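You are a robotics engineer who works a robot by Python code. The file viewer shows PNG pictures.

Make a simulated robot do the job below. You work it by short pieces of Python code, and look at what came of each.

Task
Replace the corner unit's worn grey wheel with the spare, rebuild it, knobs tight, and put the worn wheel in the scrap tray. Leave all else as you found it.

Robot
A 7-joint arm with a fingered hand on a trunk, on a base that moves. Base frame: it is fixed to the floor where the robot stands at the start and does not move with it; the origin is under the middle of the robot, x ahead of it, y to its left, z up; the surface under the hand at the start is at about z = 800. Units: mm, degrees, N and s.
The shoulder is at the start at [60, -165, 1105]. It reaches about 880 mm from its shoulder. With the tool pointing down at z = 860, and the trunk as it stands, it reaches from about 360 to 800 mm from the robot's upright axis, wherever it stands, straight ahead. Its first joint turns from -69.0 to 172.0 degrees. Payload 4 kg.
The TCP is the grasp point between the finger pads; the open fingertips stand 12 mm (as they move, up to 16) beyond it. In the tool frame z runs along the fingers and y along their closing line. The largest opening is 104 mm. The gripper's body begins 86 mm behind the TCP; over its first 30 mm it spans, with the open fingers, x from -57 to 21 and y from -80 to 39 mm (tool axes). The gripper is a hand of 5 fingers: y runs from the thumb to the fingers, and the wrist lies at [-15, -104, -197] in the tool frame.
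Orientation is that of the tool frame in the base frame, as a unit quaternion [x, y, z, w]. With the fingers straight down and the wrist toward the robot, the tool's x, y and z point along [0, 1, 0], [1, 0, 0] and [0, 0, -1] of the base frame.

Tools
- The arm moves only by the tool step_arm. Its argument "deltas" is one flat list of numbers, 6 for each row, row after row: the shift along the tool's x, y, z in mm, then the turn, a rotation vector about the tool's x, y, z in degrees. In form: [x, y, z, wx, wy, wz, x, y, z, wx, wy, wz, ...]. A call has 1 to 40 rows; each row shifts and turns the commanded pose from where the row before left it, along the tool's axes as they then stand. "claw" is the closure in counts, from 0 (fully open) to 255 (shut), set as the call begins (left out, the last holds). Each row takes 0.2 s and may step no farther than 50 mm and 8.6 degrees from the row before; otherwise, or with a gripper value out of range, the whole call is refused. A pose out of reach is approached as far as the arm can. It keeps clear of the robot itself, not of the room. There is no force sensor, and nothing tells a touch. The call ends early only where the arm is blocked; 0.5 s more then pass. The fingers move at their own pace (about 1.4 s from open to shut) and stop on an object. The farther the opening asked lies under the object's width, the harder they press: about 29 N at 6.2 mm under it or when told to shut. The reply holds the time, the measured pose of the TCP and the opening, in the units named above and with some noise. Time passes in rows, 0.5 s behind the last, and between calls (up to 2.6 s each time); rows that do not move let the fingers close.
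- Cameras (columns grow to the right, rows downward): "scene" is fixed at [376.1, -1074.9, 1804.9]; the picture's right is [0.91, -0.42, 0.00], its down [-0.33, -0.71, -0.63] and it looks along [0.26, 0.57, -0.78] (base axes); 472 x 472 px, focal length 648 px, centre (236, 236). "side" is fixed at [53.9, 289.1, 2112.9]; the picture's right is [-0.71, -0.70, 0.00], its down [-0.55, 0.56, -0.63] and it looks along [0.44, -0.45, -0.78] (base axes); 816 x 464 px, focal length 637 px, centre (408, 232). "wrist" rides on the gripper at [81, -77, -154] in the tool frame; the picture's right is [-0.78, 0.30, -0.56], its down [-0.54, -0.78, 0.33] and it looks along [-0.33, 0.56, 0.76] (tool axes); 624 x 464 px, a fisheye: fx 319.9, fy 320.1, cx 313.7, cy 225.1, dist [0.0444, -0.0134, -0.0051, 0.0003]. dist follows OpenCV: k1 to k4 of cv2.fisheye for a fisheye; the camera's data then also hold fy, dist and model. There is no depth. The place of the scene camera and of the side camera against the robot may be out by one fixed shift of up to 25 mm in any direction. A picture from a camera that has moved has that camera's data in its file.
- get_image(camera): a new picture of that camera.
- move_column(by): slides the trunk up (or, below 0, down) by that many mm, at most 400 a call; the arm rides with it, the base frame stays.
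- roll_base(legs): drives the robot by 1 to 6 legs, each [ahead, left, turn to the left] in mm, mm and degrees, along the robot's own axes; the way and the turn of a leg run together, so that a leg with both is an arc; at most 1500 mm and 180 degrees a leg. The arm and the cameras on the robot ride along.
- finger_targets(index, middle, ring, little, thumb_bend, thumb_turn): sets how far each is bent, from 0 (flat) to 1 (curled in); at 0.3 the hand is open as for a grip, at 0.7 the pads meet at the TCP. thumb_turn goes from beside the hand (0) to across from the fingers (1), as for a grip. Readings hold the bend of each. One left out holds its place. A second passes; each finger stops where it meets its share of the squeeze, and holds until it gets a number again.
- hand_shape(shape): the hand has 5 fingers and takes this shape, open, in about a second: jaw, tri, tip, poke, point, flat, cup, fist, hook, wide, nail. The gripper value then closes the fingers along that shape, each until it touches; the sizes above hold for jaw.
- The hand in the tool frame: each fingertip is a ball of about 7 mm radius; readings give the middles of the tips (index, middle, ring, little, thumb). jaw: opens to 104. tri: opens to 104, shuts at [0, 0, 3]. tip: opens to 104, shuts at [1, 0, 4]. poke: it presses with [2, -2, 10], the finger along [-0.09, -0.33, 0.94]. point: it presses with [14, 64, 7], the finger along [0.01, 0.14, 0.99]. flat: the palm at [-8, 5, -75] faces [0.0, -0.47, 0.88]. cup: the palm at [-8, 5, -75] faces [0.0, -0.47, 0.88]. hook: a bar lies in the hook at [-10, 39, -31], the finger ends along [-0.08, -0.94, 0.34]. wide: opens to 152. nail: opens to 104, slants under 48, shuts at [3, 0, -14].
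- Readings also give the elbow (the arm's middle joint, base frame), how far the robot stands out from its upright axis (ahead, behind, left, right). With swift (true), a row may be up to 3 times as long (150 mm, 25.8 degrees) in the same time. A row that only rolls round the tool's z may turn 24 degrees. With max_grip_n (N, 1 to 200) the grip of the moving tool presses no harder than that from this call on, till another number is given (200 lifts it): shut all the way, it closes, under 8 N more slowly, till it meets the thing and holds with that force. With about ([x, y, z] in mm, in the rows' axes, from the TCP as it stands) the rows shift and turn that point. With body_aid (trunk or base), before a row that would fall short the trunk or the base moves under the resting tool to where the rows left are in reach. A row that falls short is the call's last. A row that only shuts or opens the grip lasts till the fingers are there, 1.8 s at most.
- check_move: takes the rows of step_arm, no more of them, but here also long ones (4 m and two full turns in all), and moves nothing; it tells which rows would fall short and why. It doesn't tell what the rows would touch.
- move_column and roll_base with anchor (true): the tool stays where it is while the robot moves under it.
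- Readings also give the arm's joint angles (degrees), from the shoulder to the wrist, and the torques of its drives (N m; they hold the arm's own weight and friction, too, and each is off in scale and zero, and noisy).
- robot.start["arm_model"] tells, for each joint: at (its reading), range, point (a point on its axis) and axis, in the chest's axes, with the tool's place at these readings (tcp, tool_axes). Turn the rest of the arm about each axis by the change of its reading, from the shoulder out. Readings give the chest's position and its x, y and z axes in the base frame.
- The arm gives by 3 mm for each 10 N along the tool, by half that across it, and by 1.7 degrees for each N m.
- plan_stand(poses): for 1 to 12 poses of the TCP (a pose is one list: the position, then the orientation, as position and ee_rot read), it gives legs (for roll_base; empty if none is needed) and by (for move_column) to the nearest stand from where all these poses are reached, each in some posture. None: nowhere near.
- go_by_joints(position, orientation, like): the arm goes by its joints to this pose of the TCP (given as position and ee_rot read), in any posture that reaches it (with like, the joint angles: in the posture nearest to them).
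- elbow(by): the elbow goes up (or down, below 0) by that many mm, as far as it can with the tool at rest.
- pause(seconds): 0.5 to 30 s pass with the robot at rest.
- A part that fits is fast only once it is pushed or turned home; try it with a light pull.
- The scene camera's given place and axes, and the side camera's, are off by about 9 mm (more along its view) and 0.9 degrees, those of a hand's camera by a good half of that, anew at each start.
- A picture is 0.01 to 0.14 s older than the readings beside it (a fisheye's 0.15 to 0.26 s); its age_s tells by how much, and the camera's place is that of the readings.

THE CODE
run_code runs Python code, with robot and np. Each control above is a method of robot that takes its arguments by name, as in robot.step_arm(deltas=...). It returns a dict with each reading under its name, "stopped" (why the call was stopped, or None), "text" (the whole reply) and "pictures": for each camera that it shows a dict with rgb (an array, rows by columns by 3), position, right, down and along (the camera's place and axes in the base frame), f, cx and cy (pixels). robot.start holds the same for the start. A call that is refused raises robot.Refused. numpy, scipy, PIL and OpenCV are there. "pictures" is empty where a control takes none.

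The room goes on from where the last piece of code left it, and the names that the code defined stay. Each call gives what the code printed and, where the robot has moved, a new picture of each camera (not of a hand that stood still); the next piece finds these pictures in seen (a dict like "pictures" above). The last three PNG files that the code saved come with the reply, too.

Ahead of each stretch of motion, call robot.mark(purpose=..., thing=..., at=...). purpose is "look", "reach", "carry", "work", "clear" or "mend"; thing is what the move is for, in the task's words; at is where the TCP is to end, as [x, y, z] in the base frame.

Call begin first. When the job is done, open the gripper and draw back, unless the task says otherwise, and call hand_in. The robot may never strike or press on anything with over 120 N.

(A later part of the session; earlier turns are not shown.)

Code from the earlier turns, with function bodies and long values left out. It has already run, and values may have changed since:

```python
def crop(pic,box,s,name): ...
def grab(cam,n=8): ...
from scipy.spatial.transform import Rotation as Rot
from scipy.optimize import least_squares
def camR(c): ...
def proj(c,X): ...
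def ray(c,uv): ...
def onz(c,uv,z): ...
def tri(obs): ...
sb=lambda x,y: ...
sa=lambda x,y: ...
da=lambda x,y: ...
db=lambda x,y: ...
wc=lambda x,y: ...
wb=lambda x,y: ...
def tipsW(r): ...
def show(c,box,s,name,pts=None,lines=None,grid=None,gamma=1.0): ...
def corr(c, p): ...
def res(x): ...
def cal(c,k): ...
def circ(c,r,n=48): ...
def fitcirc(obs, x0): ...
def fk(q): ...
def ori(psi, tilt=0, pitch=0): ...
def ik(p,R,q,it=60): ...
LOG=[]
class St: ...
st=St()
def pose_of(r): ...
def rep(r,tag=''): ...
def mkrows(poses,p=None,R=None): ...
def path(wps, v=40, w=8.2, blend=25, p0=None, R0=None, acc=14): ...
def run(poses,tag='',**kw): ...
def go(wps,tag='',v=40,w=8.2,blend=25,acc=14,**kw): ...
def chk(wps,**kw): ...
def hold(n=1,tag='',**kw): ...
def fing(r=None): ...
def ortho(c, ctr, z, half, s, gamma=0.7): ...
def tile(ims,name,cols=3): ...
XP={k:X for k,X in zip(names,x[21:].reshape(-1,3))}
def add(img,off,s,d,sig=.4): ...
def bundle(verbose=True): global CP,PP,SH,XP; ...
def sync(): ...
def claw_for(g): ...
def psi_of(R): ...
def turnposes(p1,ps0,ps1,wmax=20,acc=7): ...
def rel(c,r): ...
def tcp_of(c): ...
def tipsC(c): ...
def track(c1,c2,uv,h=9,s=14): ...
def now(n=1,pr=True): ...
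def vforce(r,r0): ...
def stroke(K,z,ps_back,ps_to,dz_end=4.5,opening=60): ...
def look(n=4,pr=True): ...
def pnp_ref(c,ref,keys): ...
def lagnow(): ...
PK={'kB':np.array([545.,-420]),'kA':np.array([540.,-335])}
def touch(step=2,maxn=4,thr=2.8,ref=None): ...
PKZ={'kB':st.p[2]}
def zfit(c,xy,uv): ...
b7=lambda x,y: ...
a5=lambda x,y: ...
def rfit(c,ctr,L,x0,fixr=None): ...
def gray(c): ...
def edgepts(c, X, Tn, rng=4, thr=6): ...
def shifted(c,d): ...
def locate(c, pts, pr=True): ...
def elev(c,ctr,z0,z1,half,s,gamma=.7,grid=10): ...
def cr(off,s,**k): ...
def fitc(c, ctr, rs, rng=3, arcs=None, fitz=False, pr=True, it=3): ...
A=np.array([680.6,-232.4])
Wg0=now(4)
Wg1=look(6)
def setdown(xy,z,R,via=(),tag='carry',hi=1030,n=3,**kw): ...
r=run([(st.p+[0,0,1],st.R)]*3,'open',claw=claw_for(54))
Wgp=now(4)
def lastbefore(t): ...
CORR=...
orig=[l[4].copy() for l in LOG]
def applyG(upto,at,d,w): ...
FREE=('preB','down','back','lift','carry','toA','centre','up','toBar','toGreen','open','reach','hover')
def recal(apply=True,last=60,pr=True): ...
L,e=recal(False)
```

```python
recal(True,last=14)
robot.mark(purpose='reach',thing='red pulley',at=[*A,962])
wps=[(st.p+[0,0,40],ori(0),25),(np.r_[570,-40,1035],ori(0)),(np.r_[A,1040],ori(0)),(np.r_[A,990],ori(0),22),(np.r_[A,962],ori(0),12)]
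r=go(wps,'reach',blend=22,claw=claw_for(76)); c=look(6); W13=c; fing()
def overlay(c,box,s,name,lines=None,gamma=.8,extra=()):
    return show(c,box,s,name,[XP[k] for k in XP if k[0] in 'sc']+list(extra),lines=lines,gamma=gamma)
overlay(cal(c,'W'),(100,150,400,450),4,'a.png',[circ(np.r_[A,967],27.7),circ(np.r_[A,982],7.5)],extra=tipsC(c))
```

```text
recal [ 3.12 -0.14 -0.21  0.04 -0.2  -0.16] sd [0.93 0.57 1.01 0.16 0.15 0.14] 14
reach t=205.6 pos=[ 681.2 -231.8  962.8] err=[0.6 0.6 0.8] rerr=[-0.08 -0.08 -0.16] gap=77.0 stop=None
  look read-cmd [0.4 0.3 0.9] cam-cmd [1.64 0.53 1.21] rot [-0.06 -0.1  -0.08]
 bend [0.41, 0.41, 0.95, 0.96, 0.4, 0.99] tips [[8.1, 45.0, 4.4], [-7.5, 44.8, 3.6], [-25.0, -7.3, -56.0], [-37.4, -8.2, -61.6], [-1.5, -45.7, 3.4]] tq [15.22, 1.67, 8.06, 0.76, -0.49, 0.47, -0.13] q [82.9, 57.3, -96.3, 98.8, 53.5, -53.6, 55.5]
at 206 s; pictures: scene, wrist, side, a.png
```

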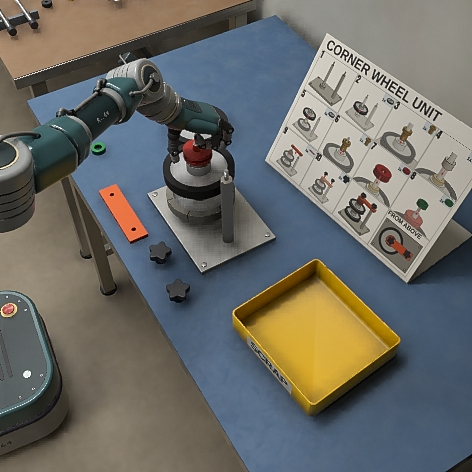

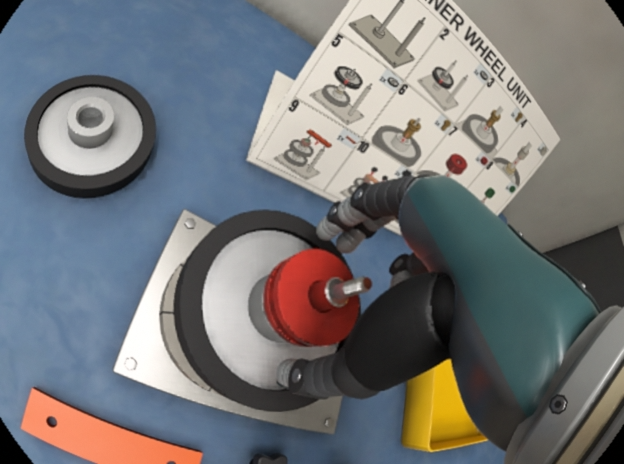

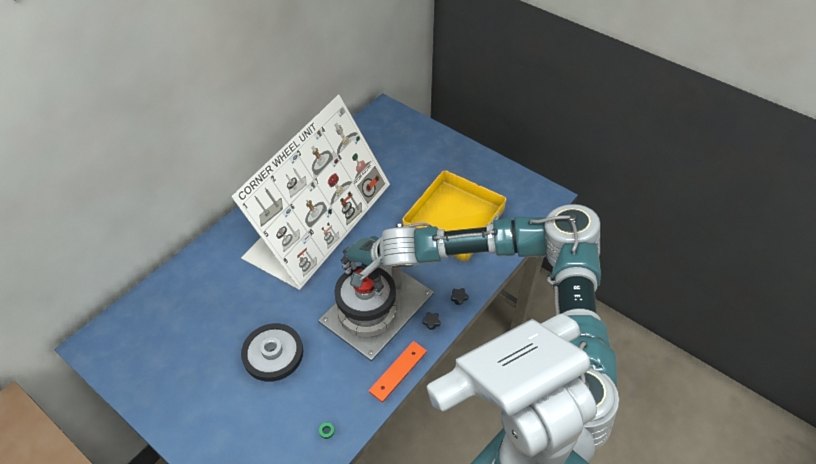

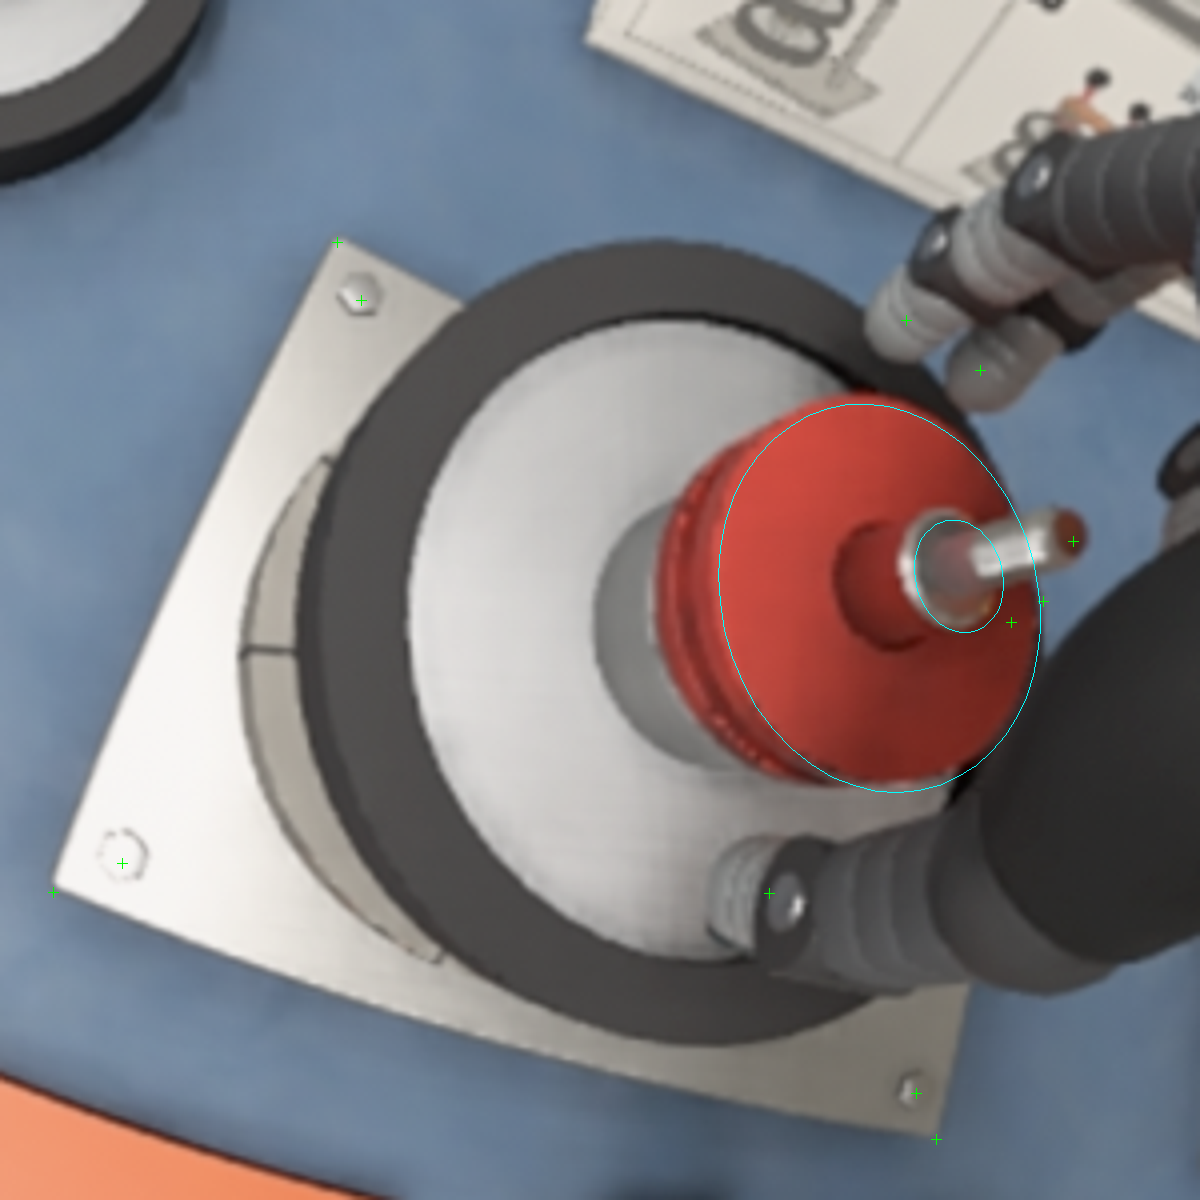

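```python
w13=locate(W13,cr((100,150),4,cFL=(337,236),sFL=(360,293),cNL=(53,884),sNL=(123,855),sNR=(912,1088),cNR=(936,1137),studA=(1068,535)))
r=hold(1,'grip',claw=255,max_grip_n=12); fing(); Wr0=now(4); ref=r
robot.mark(purpose='carry',thing='red pulley',at=[540,-52,816])
r=go([(np.r_[A,1026],ori(0),14)],'lift',acc=5); fing(); Wr1=look(6)
tile([show(k,(240,220,390,370),5,'a.png',gamma=.7) for k in(Wr0,Wr1)],'a.png')
```

```text
locate shift [-1.3  -0.77  0.54] res [-0.1  0.5  0.1  0.5  0.   0.2 -0.4  0.2  0.7  0.1 -0.4 -0.6  0.  -1.3] tcp [ 680.94 -232.65  963.75]
grip t=207.9 pos=[ 680.9 -232.   962.9] err=[0.3 0.4 0.9] rerr=[-0.16 -0.16 -0.24] gap=47.2 stop=None
 bend [0.53, 0.53, 0.97, 0.98, 0.51, 1.0] tips [[8.8, 29.3, 4.6], [-9.4, 28.8, 4.2], [-25.6, -6.9, -58.7], [-35.5, -8.4, -63.8], [-0.5, -34.0, 2.5]] tq [14.66, 1.74, 8.26, 0.73, -0.55, 0.57, -0.13] q [82.9, 57.3, -96.3, 98.8, 53.5, -53.6, 55.5]
  true [ 682.12 -231.8   963.12] true-cmd [1.52 0.6  1.12] rot [-0.07 -0.09 -0.08]
lift t=209.7 pos=[ 680.4 -231.5 1026.8] err=[-0.2  0.9  0.8] rerr=[-0.08 -0.24 -0.16] gap=45.4 stop=None
 bend [0.54, 0.54, 1.0, 1.0, 0.53, 1.0] tips [[9.8, 27.4, 4.3], [-8.9, 28.2, 4.2], [-25.0, -4.6, -64.5], [-36.9, -5.8, -70.6], [-0.5, -34.0, 2.5]] tq [14.81, 0.69, 8.5, 0.68, -0.46, 0.56, -0.15] q [88.2, 58.5, -92.5, 101.1, 59.8, -60.5, 51.4]
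  look read-cmd [0.8 0.9 0.9] cam-cmd [-0.67  1.99  1.22] rot [ 0.04  0.09 -0.16]
at 210 s; pictures: scene, wrist, side, a.png
```

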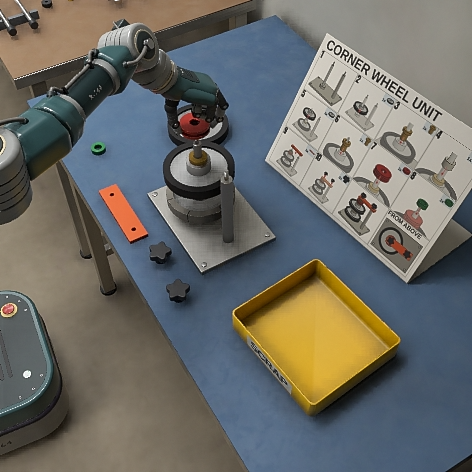

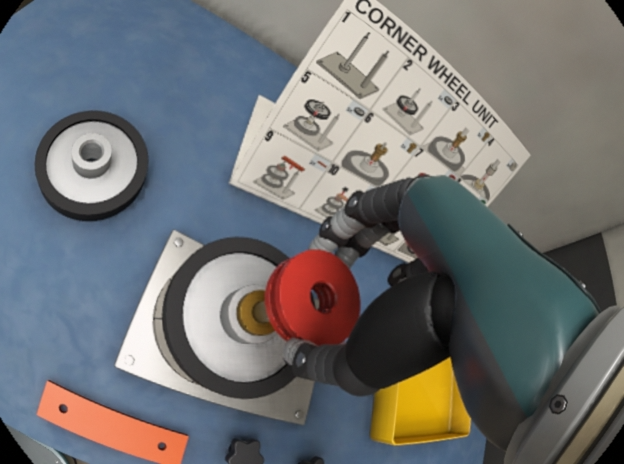

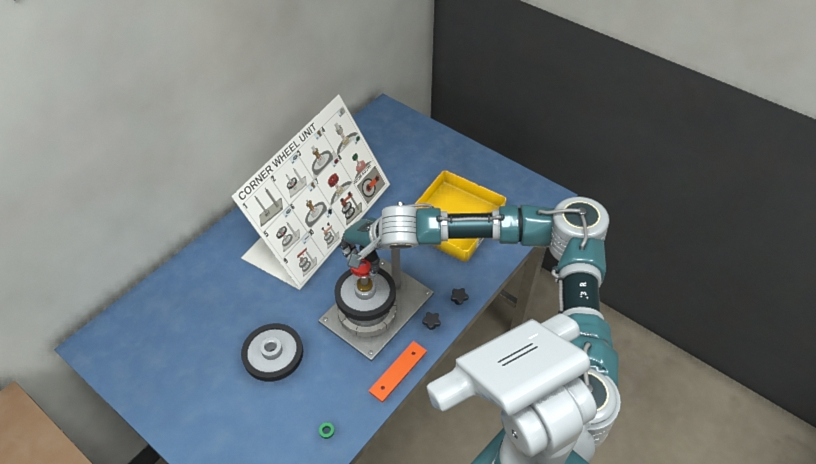

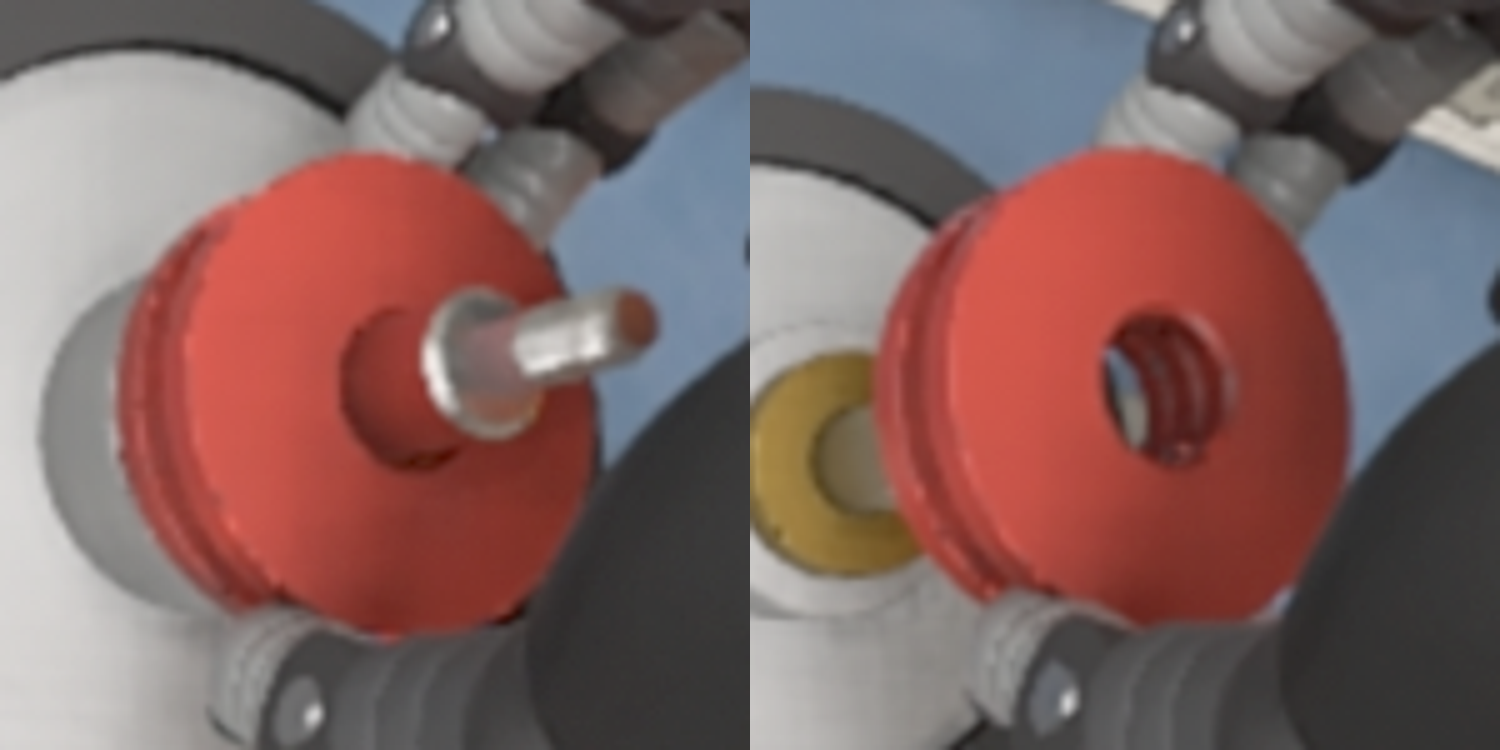

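```python
setdown(PK['red'],815,ori(0),via=[(np.r_[A+[-25,30],1032],ori(0)),(np.r_[PK['red']+[12,-12],985],ori(0))]); PKZ['red']=st.p[2]+1
robot.mark(purpose='clear',thing='red pulley',at=[540,-52,850])
r=run([(st.p+[0,0,1],st.R)]*3,'open',claw=claw_for(72)); Wrp=now(4)
robot.mark(purpose='reach',thing='upper wheel',at=[*A,935])
wps=[(st.p+[0,0,45],ori(0),25),(np.r_[565,-85,1035],ori(0)),(np.r_[A,1040],ori(0)),(np.r_[A,985],ori(0),25),(np.r_[A,935],ori(0),14)]
r=go(wps,'reach',blend=22,claw=claw_for(68)); c=look(6); W14=c; fing()
overlay(cal(c,'W'),(100,150,440,450),3.6,'a.png',[circ(np.r_[A,938],24),circ(np.r_[A,948],17.5),circ(np.r_[A,982],7.5)],extra=tipsC(c))
show(Wrp,(240,220,390,370),4,'b.png',gamma=.7)
```

```text
carry t=213.4 pos=[541.3 -50.3 817.1] err=[1.3 1.7 1.1] rerr=[ 0.08  0.08 -0.16] gap=45.2 stop=None
touch t=213.9 pos=[540.5 -51.7 816.4] err=[0.5 0.3 1.9] rerr=[ 0.08  0.08 -0.24] gap=45.2 stop=None
   f [ 1.12  0.73 -1.49]
touch t=214.4 pos=[542.1 -51.3 814.7] err=[2.1 0.7 1.7] rerr=[ 0.08  0.08 -0.16] gap=45.2 stop=None
   f [ 0.65  0.03 -1.09]
touch t=214.9 pos=[540.4 -51.6 812.8] err=[0.4 0.4 1.3] rerr=[ 0.08  0.08 -0.16] gap=44.7 stop=None
   f [ 1.04  0.02 -2.11]
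 bend [0.54, 0.54, 1.0, 1.0, 0.53, 1.0] tips [[9.8, 27.4, 4.3], [-8.9, 28.2, 4.2], [-24.6, -4.6, -64.7], [-36.9, -5.8, -70.6], [-0.4, -33.7, 3.6]] tq [13.18, 2.11, 5.79, 2.94, -0.8, 0.06, -0.15] q [65.2, 37.6, -106.8, 112.2, 18.4, -70.4, 97.5]
open t=216.0 pos=[540.1 -51.6 813.3] err=[0.1 0.4 0.8] rerr=[ 0.08  0.08 -0.16] gap=70.1 stop=None
  true [540.3  -51.36 815.03] true-cmd [0.3  0.64 2.53] rot [ 0.05  0.15 -0.06]
reach t=220.4 pos=[ 681.5 -233.4  934.6] err=[ 0.9 -1.  -0.4] rerr=[ 0.08  0.08 -0.16] gap=67.3 stop=None
  look read-cmd [ 1. -1.  0.] cam-cmd [ 0.99 -1.36  1.44] rot [-0.07  0.19 -0.14]
 bend [0.44, 0.44, 0.95, 0.96, 0.44, 0.99] tips [[9.1, 41.1, 4.7], [-7.9, 41.3, 3.6], [-25.1, -6.8, -55.0], [-35.6, -8.2, -61.7], [0.5, -42.3, 3.1]] tq [15.33, 2.29, 7.85, 0.65, -0.42, 0.45, -0.11] q [79.6, 56.4, -96.6, 97.0, 50.7, -51.0, 56.8]
at 221 s; pictures: scene, wrist, side, a.png, b.png
```

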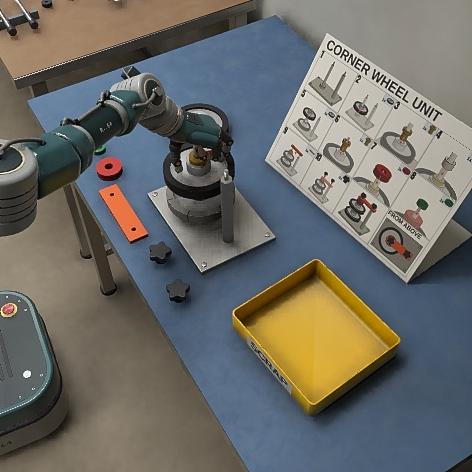

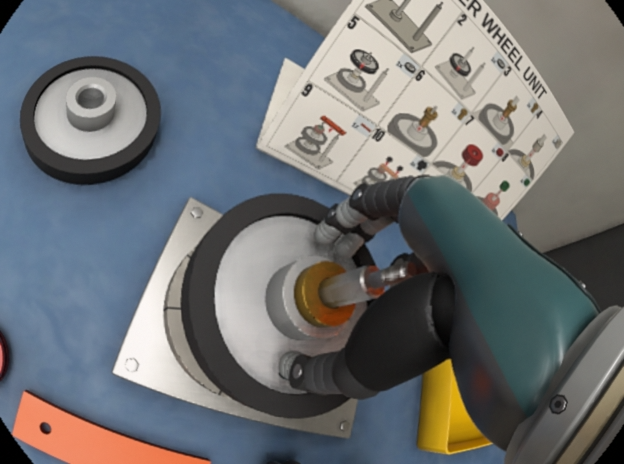

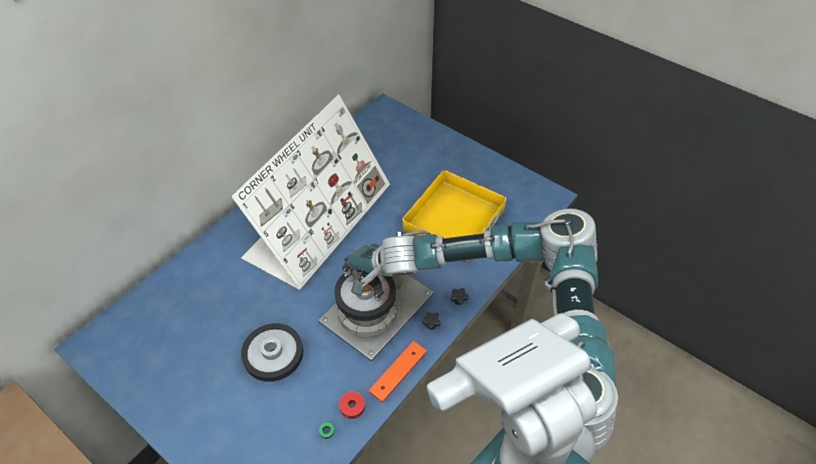

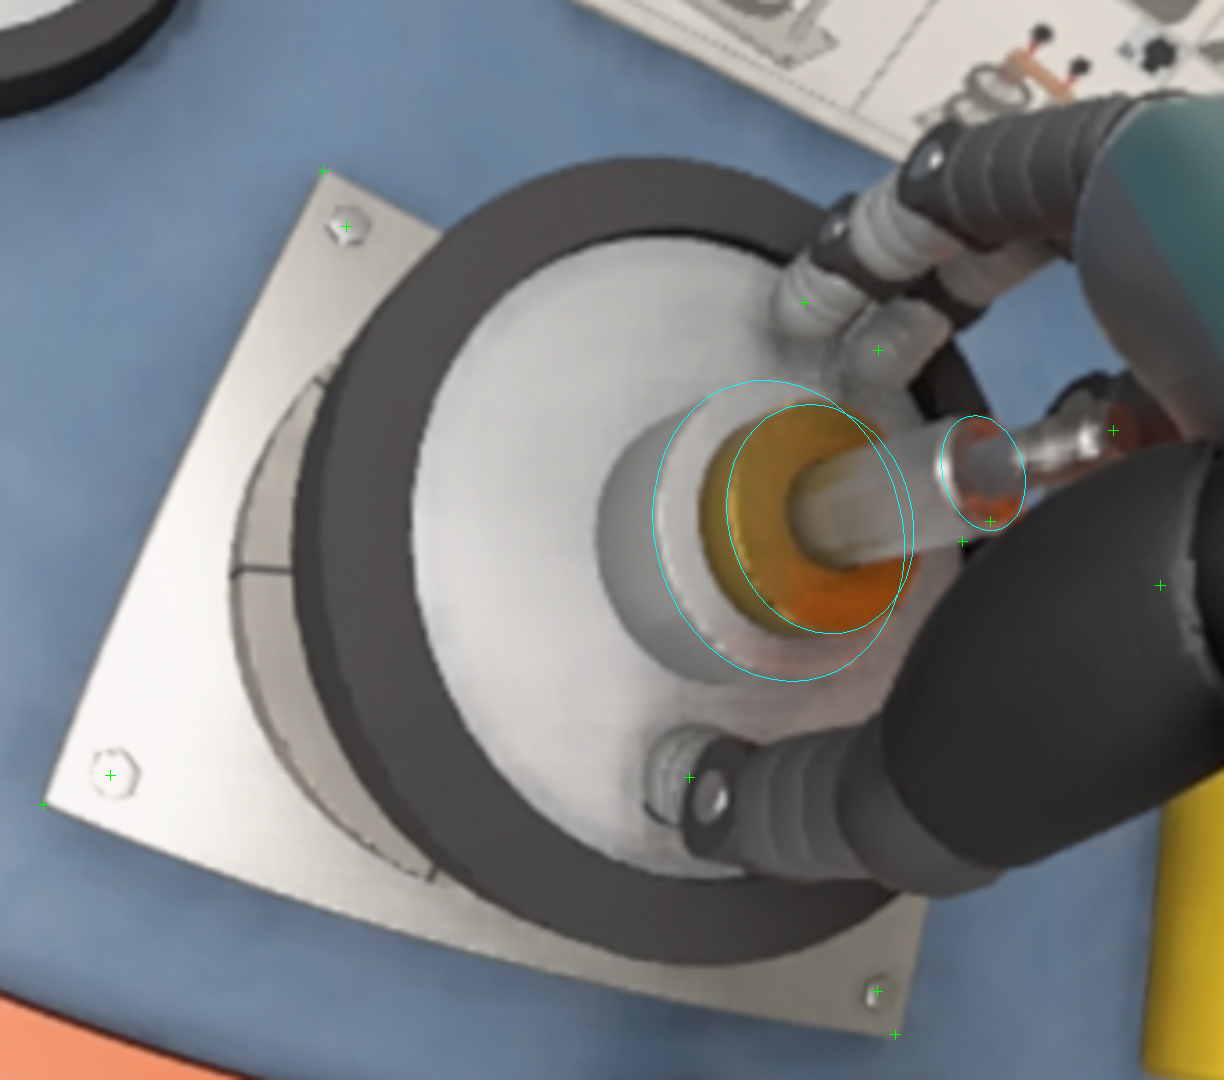

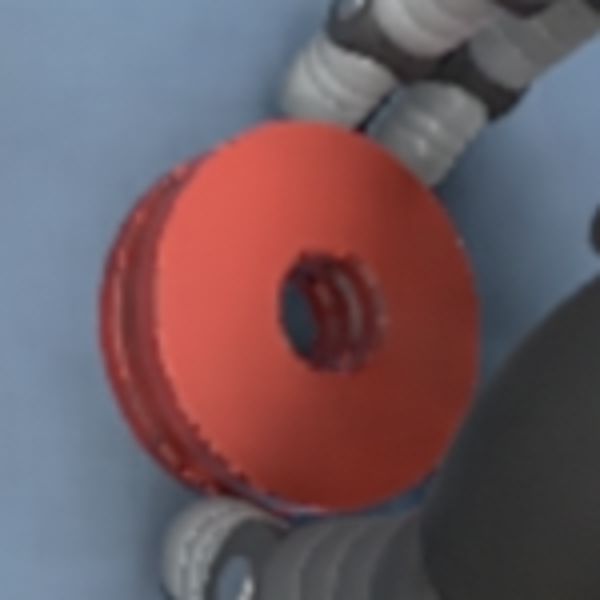

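```python
w14=locate(W14,cr((100,150),3.6,cFL=(326,170),sFL=(348,226),cNL=(45,802),sNL=(115,773),sNR=(878,993),cNR=(897,1037)))
r=run([(np.r_[A+[-.3,.6],934.5],ori(0))],'centre',claw=claw_for(68)); r=hold(1,'grip',claw=255,max_grip_n=200); fing(); Wu0=now(4); ref=r
robot.mark(purpose='carry',thing='upper wheel',at=[590,150,842])
r=go([(np.r_[A,965],ori(0),10)],'lift0',acc=4); fing(); print(vforce(r,ref)[1]); c=now(3)
tile([show(k,(170,180,430,440),3,'a.png',gamma=.7) for k in(Wu0,c)],'a.png')
```

```text
locate shift [-0.51  0.31 -0.25] res [-0.2  0.2  0.1 -0.1  0.1  0.2 -0.5  0.4  0.3 -0.8 -0.  -1. ] tcp [ 681.08 -233.45  936.19]
centre t=221.4 pos=[ 682.3 -232.7  934.5] err=[ 2.  -0.9  0. ] rerr=[ 0.08  0.08 -0.16] gap=67.3 stop=None
grip t=223.1 pos=[ 681.4 -233.1  935. ] err=[ 1.1 -1.3  0.5] rerr=[ 0.08  0.08 -0.16] gap=36.7 stop=None
 bend [0.56, 0.56, 0.98, 0.99, 0.55, 1.0] tips [[9.7, 24.7, 4.3], [-9.3, 26.0, 3.8], [-24.6, -7.7, -59.6], [-37.1, -7.7, -65.1], [0.4, -29.0, 3.3]] tq [15.19, 2.7, 8.03, 0.16, -0.46, 0.44, -0.18] q [79.6, 56.4, -96.6, 97.1, 50.6, -51.1, 57.0]
  true [ 681.14 -233.98  935.86] true-cmd [ 0.84 -2.18  1.36] rot [-0.05  0.15 -0.04]
lift0 t=224.6 pos=[ 680.8 -233.5  965.7] err=[ 0.2 -1.1  0.7] rerr=[ 0.08  0.08 -0.24] gap=34.1 stop=None
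 bend [0.56, 0.56, 1.0, 1.0, 0.55, 1.0] tips [[9.7, 24.7, 4.3], [-7.4, 25.4, 4.0], [-25.3, -4.1, -65.9], [-37.4, -5.2, -70.7], [0.4, -29.0, 3.3]] tq [18.74, 2.15, 11.1, 1.03, -0.79, 0.81, -0.05] q [82.2, 57.7, -94.9, 99.3, 53.7, -54.5, 54.9]
[-1.08  0.61  7.25]
  true [ 680.32 -233.36  967.45] true-cmd [-0.28 -0.96  2.45] rot [-0.06  0.1  -0.15]
at 225 s; pictures: scene, wrist, side, a.png
```

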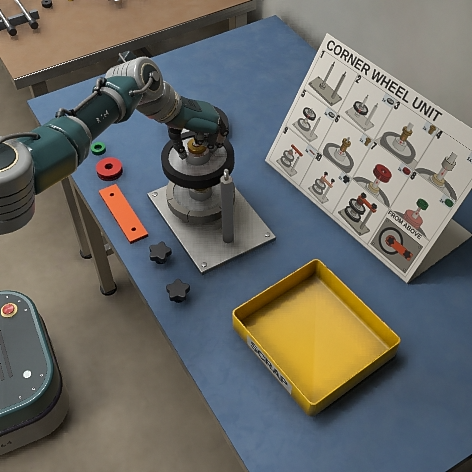

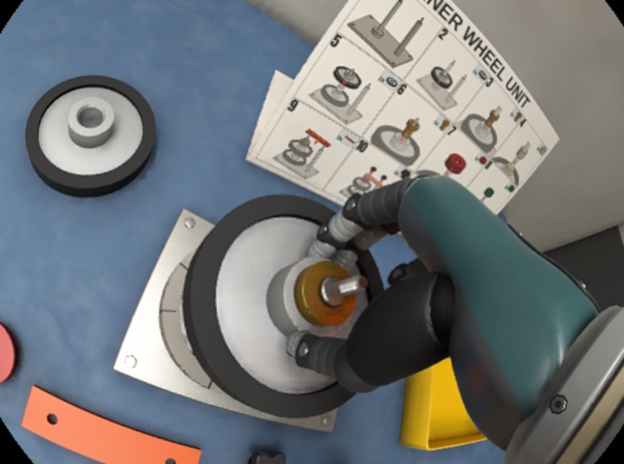

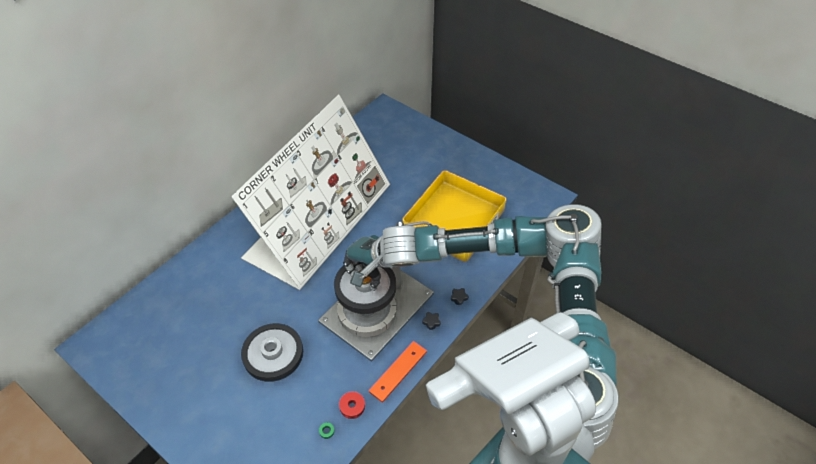

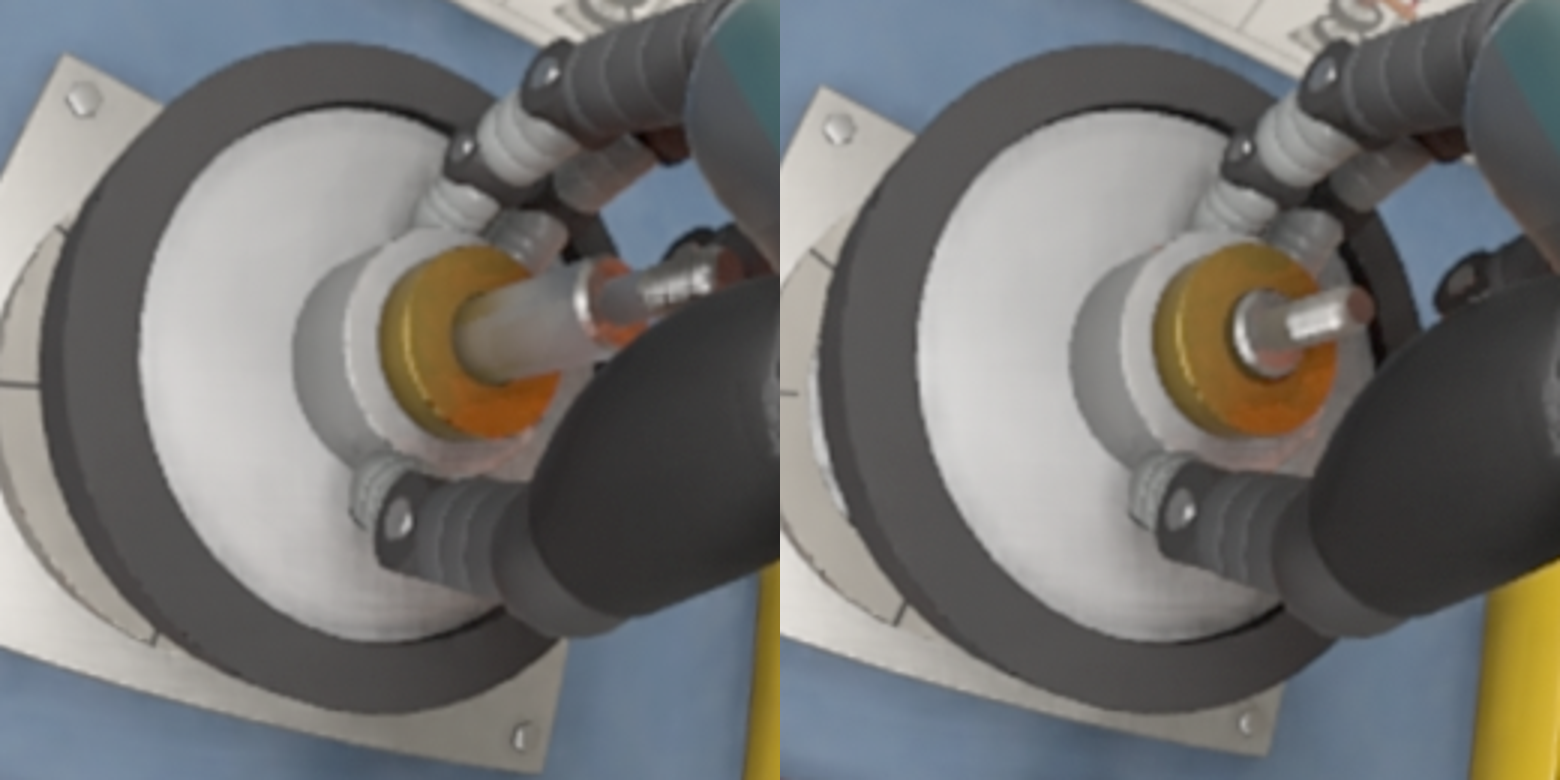

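```python
r=go([(np.r_[A,1054],ori(0),16)],'lift',acc=6); fing(); Wu1=look(6)
tile([show(k,(170,180,430,440),3,'a.png',gamma=.7) for k in(Wu0,Wu1)],'a.png')
chk([(np.r_[A+[-10,60],1058],ori(0)),(np.r_[PK['upper']+[10,-60],960],ori(8)),(np.r_[PK['upper'],842],ori(10))])
ch=np.array(st.r['chest position'])
for p,ps,tl in [((590,150,842),0,0),((590,150,842),15,0),((760,150,842),-45,27),((760,150,842),-20,27),((760,150,850),0,0),((763,-12,842),-45,27),((763,-12,842),-20,27),((645,-55,815),-45,27),((*A,860),-45,27),((*A,1050),-45,27),((*A,860),-30,27)]:
    q,ok,pts=ik(np.array(p)-ch,ori(ps,tl),np.array(st.r['joint angles']),100); print(p,ps,tl,ok,q.round(0),(pts[3]+ch).round(0))
```

```text
lift t=226.6 pos=[ 681.1 -233.4 1054.6] err=[ 0.5 -1.   0.6] rerr=[ 0.08  0.08 -0.16] gap=34.1 stop=None
 bend [0.56, 0.56, 1.0, 1.0, 0.55, 1.0] tips [[9.7, 24.7, 4.3], [-7.4, 25.4, 4.0], [-25.3, -4.1, -65.9], [-37.4, -5.2, -70.7], [0.4, -29.0, 3.3]] tq [18.26, -0.26, 10.95, -0.11, -0.82, 1.01, -0.09] q [91.2, 58.8, -91.5, 101.3, 63.1, -63.3, 49.4]
  look read-cmd [ 0.4 -0.8  0.4] cam-cmd [ 0.3  -0.84  2.27] rot [-0.04  0.21 -0.1 ]
15 every row is in reach
fingertips at the last pose, as now bent (base frame): [[614.0, 163.0, 839.0], [617.0, 146.0, 839.0], [591.0, 125.0, 909.0], [592.0, 113.0, 914.0], [562.0, 145.0, 840.0]]
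(590, 150, 842) 0 0 True [  66.    4. -100.   86.   29.  -77.   94.] [ 443. -173. 1116.]
(590, 150, 842) 15 0 True [  67.    9. -100.   88.   30.  -67.   81.] [ 443. -198. 1120.]
(760, 150, 842) -45 27 True [ 62.  -9. -88.  45.  19. -66. 127.] [ 427.  -94. 1100.]
(760, 150, 842) -20 27 True [ 63.   1. -88.  53.  26. -48. 105.] [ 435. -152. 1100.]
(760, 150, 850) 0 0 True [ 70. -10. -94.  37.  44. -53.  66.] [ 443.  -86. 1140.]
(763, -12, 842) -45 27 True [ 61.  18. -86.  70.  20. -65. 125.] [ 422. -251. 1097.]
(763, -12, 842) -20 27 True [ 62.  24. -87.  71.  30. -43. 100.] [ 413. -289. 1107.]
(645, -55, 815) -45 27 True [ 53.  33. -89.  97.  10. -74. 135.] [ 369. -333. 1075.]
(np.float64(680.6), np.float64(-232.4), 860) -45 27 True [ 58.  55. -87.  97.  20. -55. 123.] [ 313. -433. 1145.]
(np.float64(680.6), np.float64(-232.4), 1050) -45 27 True [ 81.  62. -85. 111.  44. -70. 111.] [ 307. -457. 1230.]
(np.float64(680.6), np.float64(-232.4), 860) -30 27 True [ 58.  58. -87.  95.  27. -39. 107.] [ 301. -444. 1154.]
at 227 s; pictures: scene, wrist, side, a.png
```

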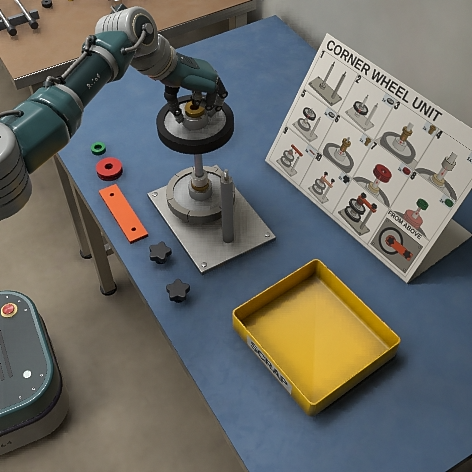

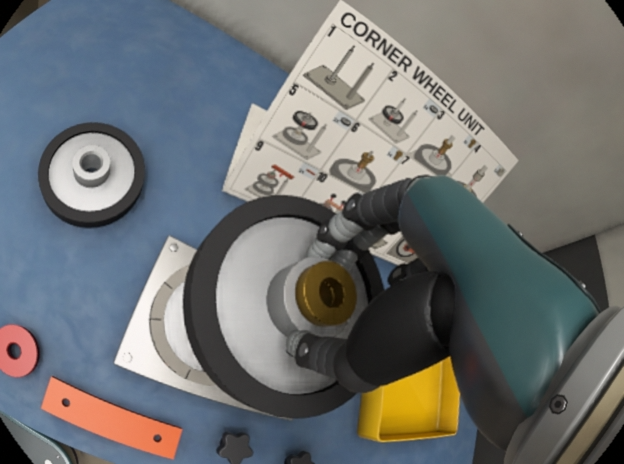

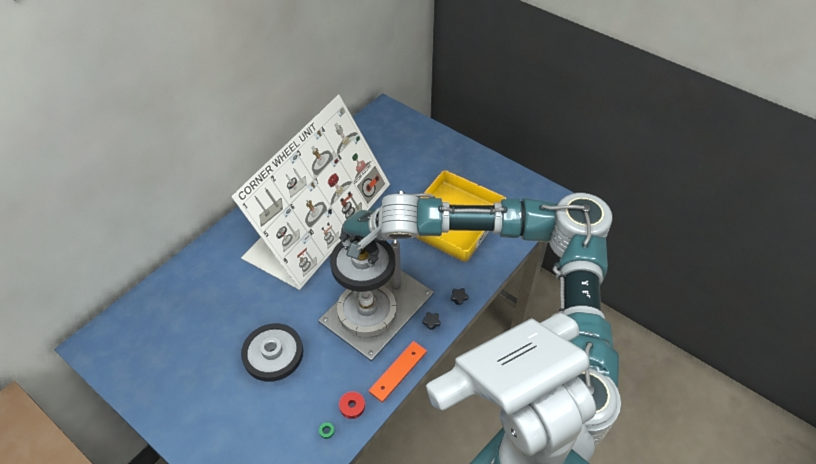

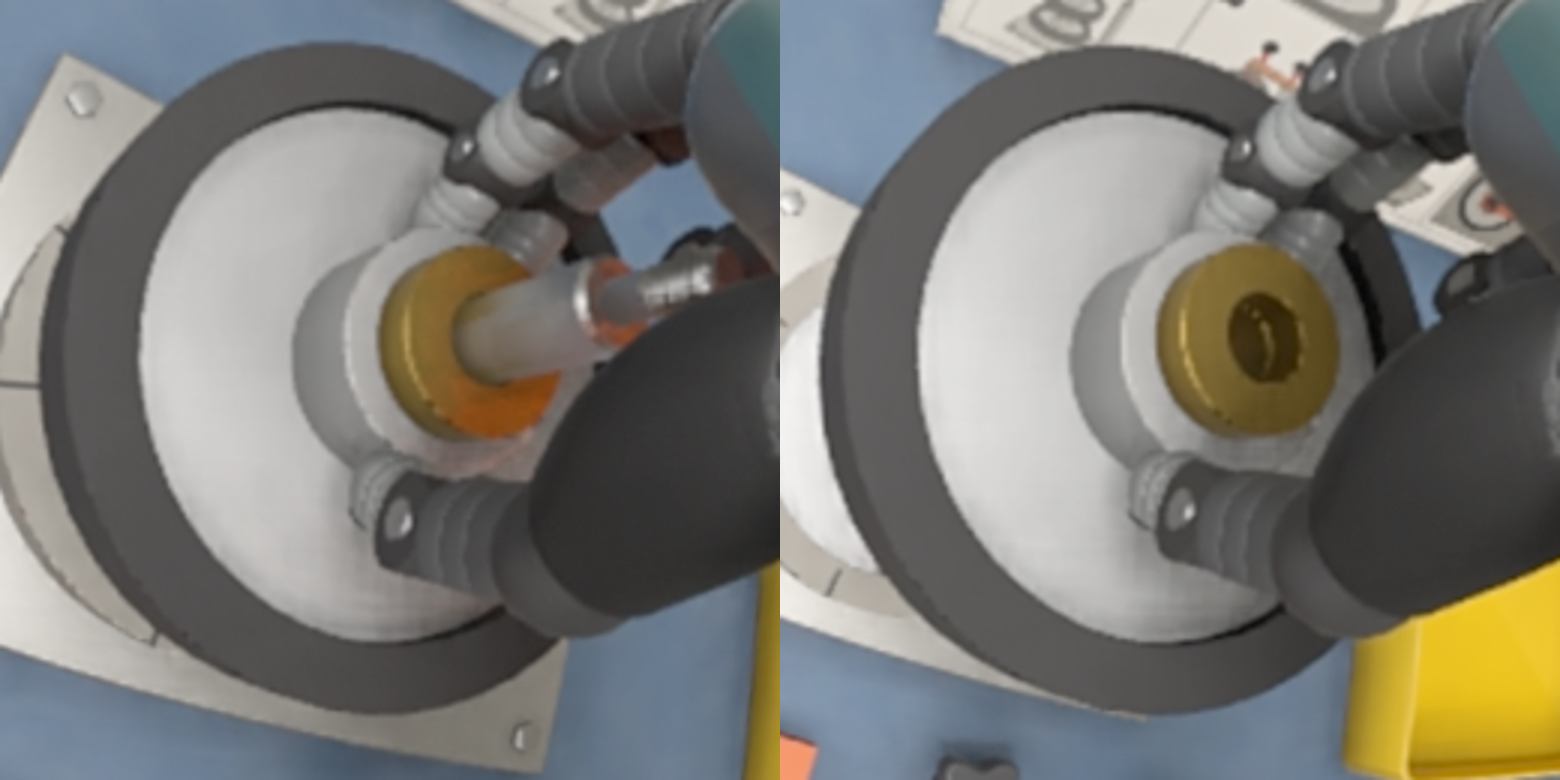

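```python
wps=[(np.r_[A+[-10,90],1058],ori(0)),(np.r_[PK['upper']+[8,-40],960],ori(8)),(np.r_[PK['upper'],868],ori(10)),(np.r_[PK['upper'],841.5],ori(10),12)]
r=go(wps,'carry',blend=25,acc=10); touch(1.5,3,thr=4); fing(); PKZ['upper']=st.p[2]+1.5
c=now(3); show(c,(170,180,430,440),3,'a.png',gamma=.7)
```

```text
carry t=230.9 pos=[593.7 149.2 841.7] err=[ 3.7 -0.8  0.2] rerr=[-0.18  0.15 -0.18] gap=34.1 stop=None
touch t=231.4 pos=[591.  149.7 839.2] err=[ 1.  -0.3 -0.8] rerr=[-0.18  0.15 -0.18] gap=34.1 stop=None
   f [ 0.91  1.74 -2.01]
touch t=232.1 pos=[590.3 149.5 838. ] err=[ 0.3 -0.5 -0.5] rerr=[-0.01  0.16 -0.18] gap=34.1 stop=None
   f [-0.1   0.28 -0.34]
touch t=232.4 pos=[590.4 149.5 838. ] err=[ 0.4 -0.5  1. ] rerr=[-0.01  0.16 -0.18] gap=34.1 stop=None
   f [ 1.29  1.45 -2.86]
 bend [0.56, 0.56, 1.0, 1.0, 0.55, 1.0] tips [[9.7, 24.7, 4.3], [-7.4, 25.4, 4.0], [-25.3, -4.1, -65.9], [-37.4, -5.2, -70.7], [0.4, -29.0, 3.3]] tq [18.84, -2.8, 8.93, 2.36, -1.42, 0.23, -0.02] q [70.2, 6.7, -104.2, 87.5, 31.3, -68.8, 89.3]
  true [589.88 149.31 839.61] true-cmd [-0.12 -0.69  2.61] rot [-0.16  0.18 -0.04]
at 232 s; pictures: scene, wrist, side, a.png
```

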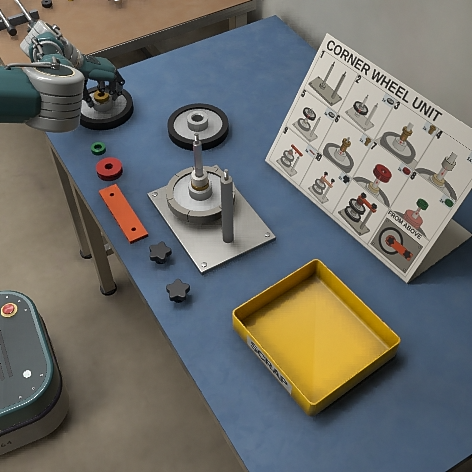

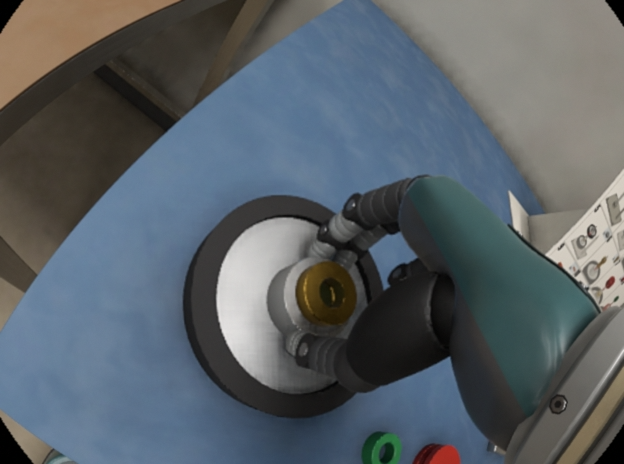

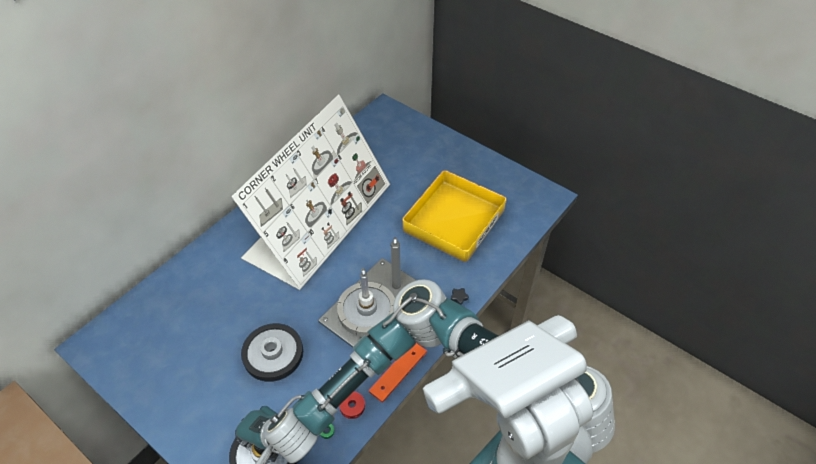

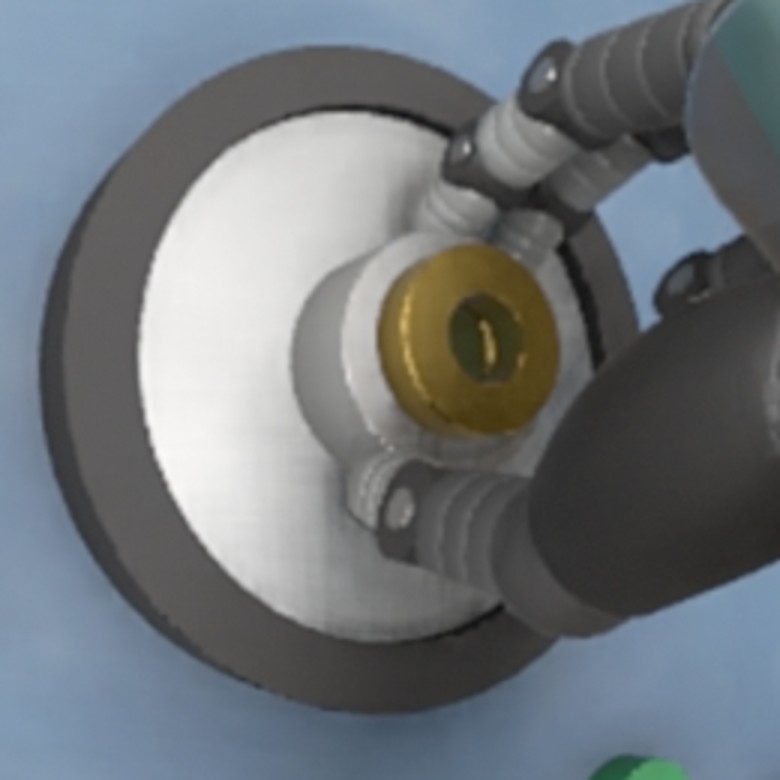

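```python
robot.mark(purpose='clear',thing='upper wheel',at=[590,150,890])
r=hold(1,'open',claw=claw_for(68)); Wup=now(4); PKZ['upper']=st.p[2]+.5
RT=ori(-50,28)
def tp(xy,z,R=None,off=(0,-2,3.7)):
    R=RT if R is None else R; return np.r_[xy,z]-R@np.array(off)
robot.mark(purpose='reach',thing='spacer between the wheels',at=list(tp(A,890)))
wps=[(st.p+[0,0,55],ori(10),25),(np.r_[630,-60,1030],ori(-25,15)),(tp(A,1035),RT),(tp(A,1000),RT,22),(tp(A,945),RT,18)]
chk(wps)
r=go(wps,'reach',blend=22); c=look(8); W15=c; fing()
ax=np.c_[np.full(2,A[0]),np.full(2,A[1]),[813,1003.5]]
overlay(cal(c,'W'),(100,100,480,450),3.3,'a.png',[circ(np.r_[A,868],24),circ(np.r_[A,878],17.5),circ(np.r_[A,898],14),circ(np.r_[A,982],7.5)],extra=tipsC(c))
Sx=grab('scene',6); Dx=grab('side',6)
tile([show(Sx,(140,90,260,230),6,'b.png',gamma=.7),show(Dx,(320,210,440,350),6,'b.png',gamma=.7)],'b.png')
```

```text
open t=234.0 pos=[590.5 151.6 837.9] err=[0.5 1.6 0.9] rerr=[-0.09  0.07 -0.18] gap=69.2 stop=None
  true [590.41 149.68 837.98] true-cmd [ 0.41 -0.32  0.98] rot [-0.04  0.17  0.05]
19 every row is in reach
fingertips at the last pose, as now bent (base frame): [[715.0, -260.0, 950.0], [704.0, -270.0, 942.0], [640.0, -261.0, 987.0], [629.0, -268.0, 987.0], [655.0, -202.0, 947.0]]
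reach t=238.7 pos=[ 682.4 -233.7  949.7] err=[1.85 1.35 1.43] rerr=[-0.03 -0.08 -0.12] gap=69.3 stop=None
  look read-cmd [1.95 1.35 1.73] cam-cmd [0.43 1.02 2.89] rot [-0.24 -0.01 -0.14]
 bend [0.44, 0.43, 0.95, 0.96, 0.43, 0.99] tips [[8.7, 40.5, 4.4], [-8.2, 41.4, 3.9], [-25.1, -6.0, -55.6], [-36.0, -7.7, -61.8], [0.0, -41.9, 2.6]] tq [14.01, 3.57, 7.45, 1.9, -0.8, 0.16, -0.14] q [69.6, 58.5, -88.0, 106.9, 28.9, -66.6, 124.1]
at 239 s; pictures: scene, wrist, side, a.png, b.png
```

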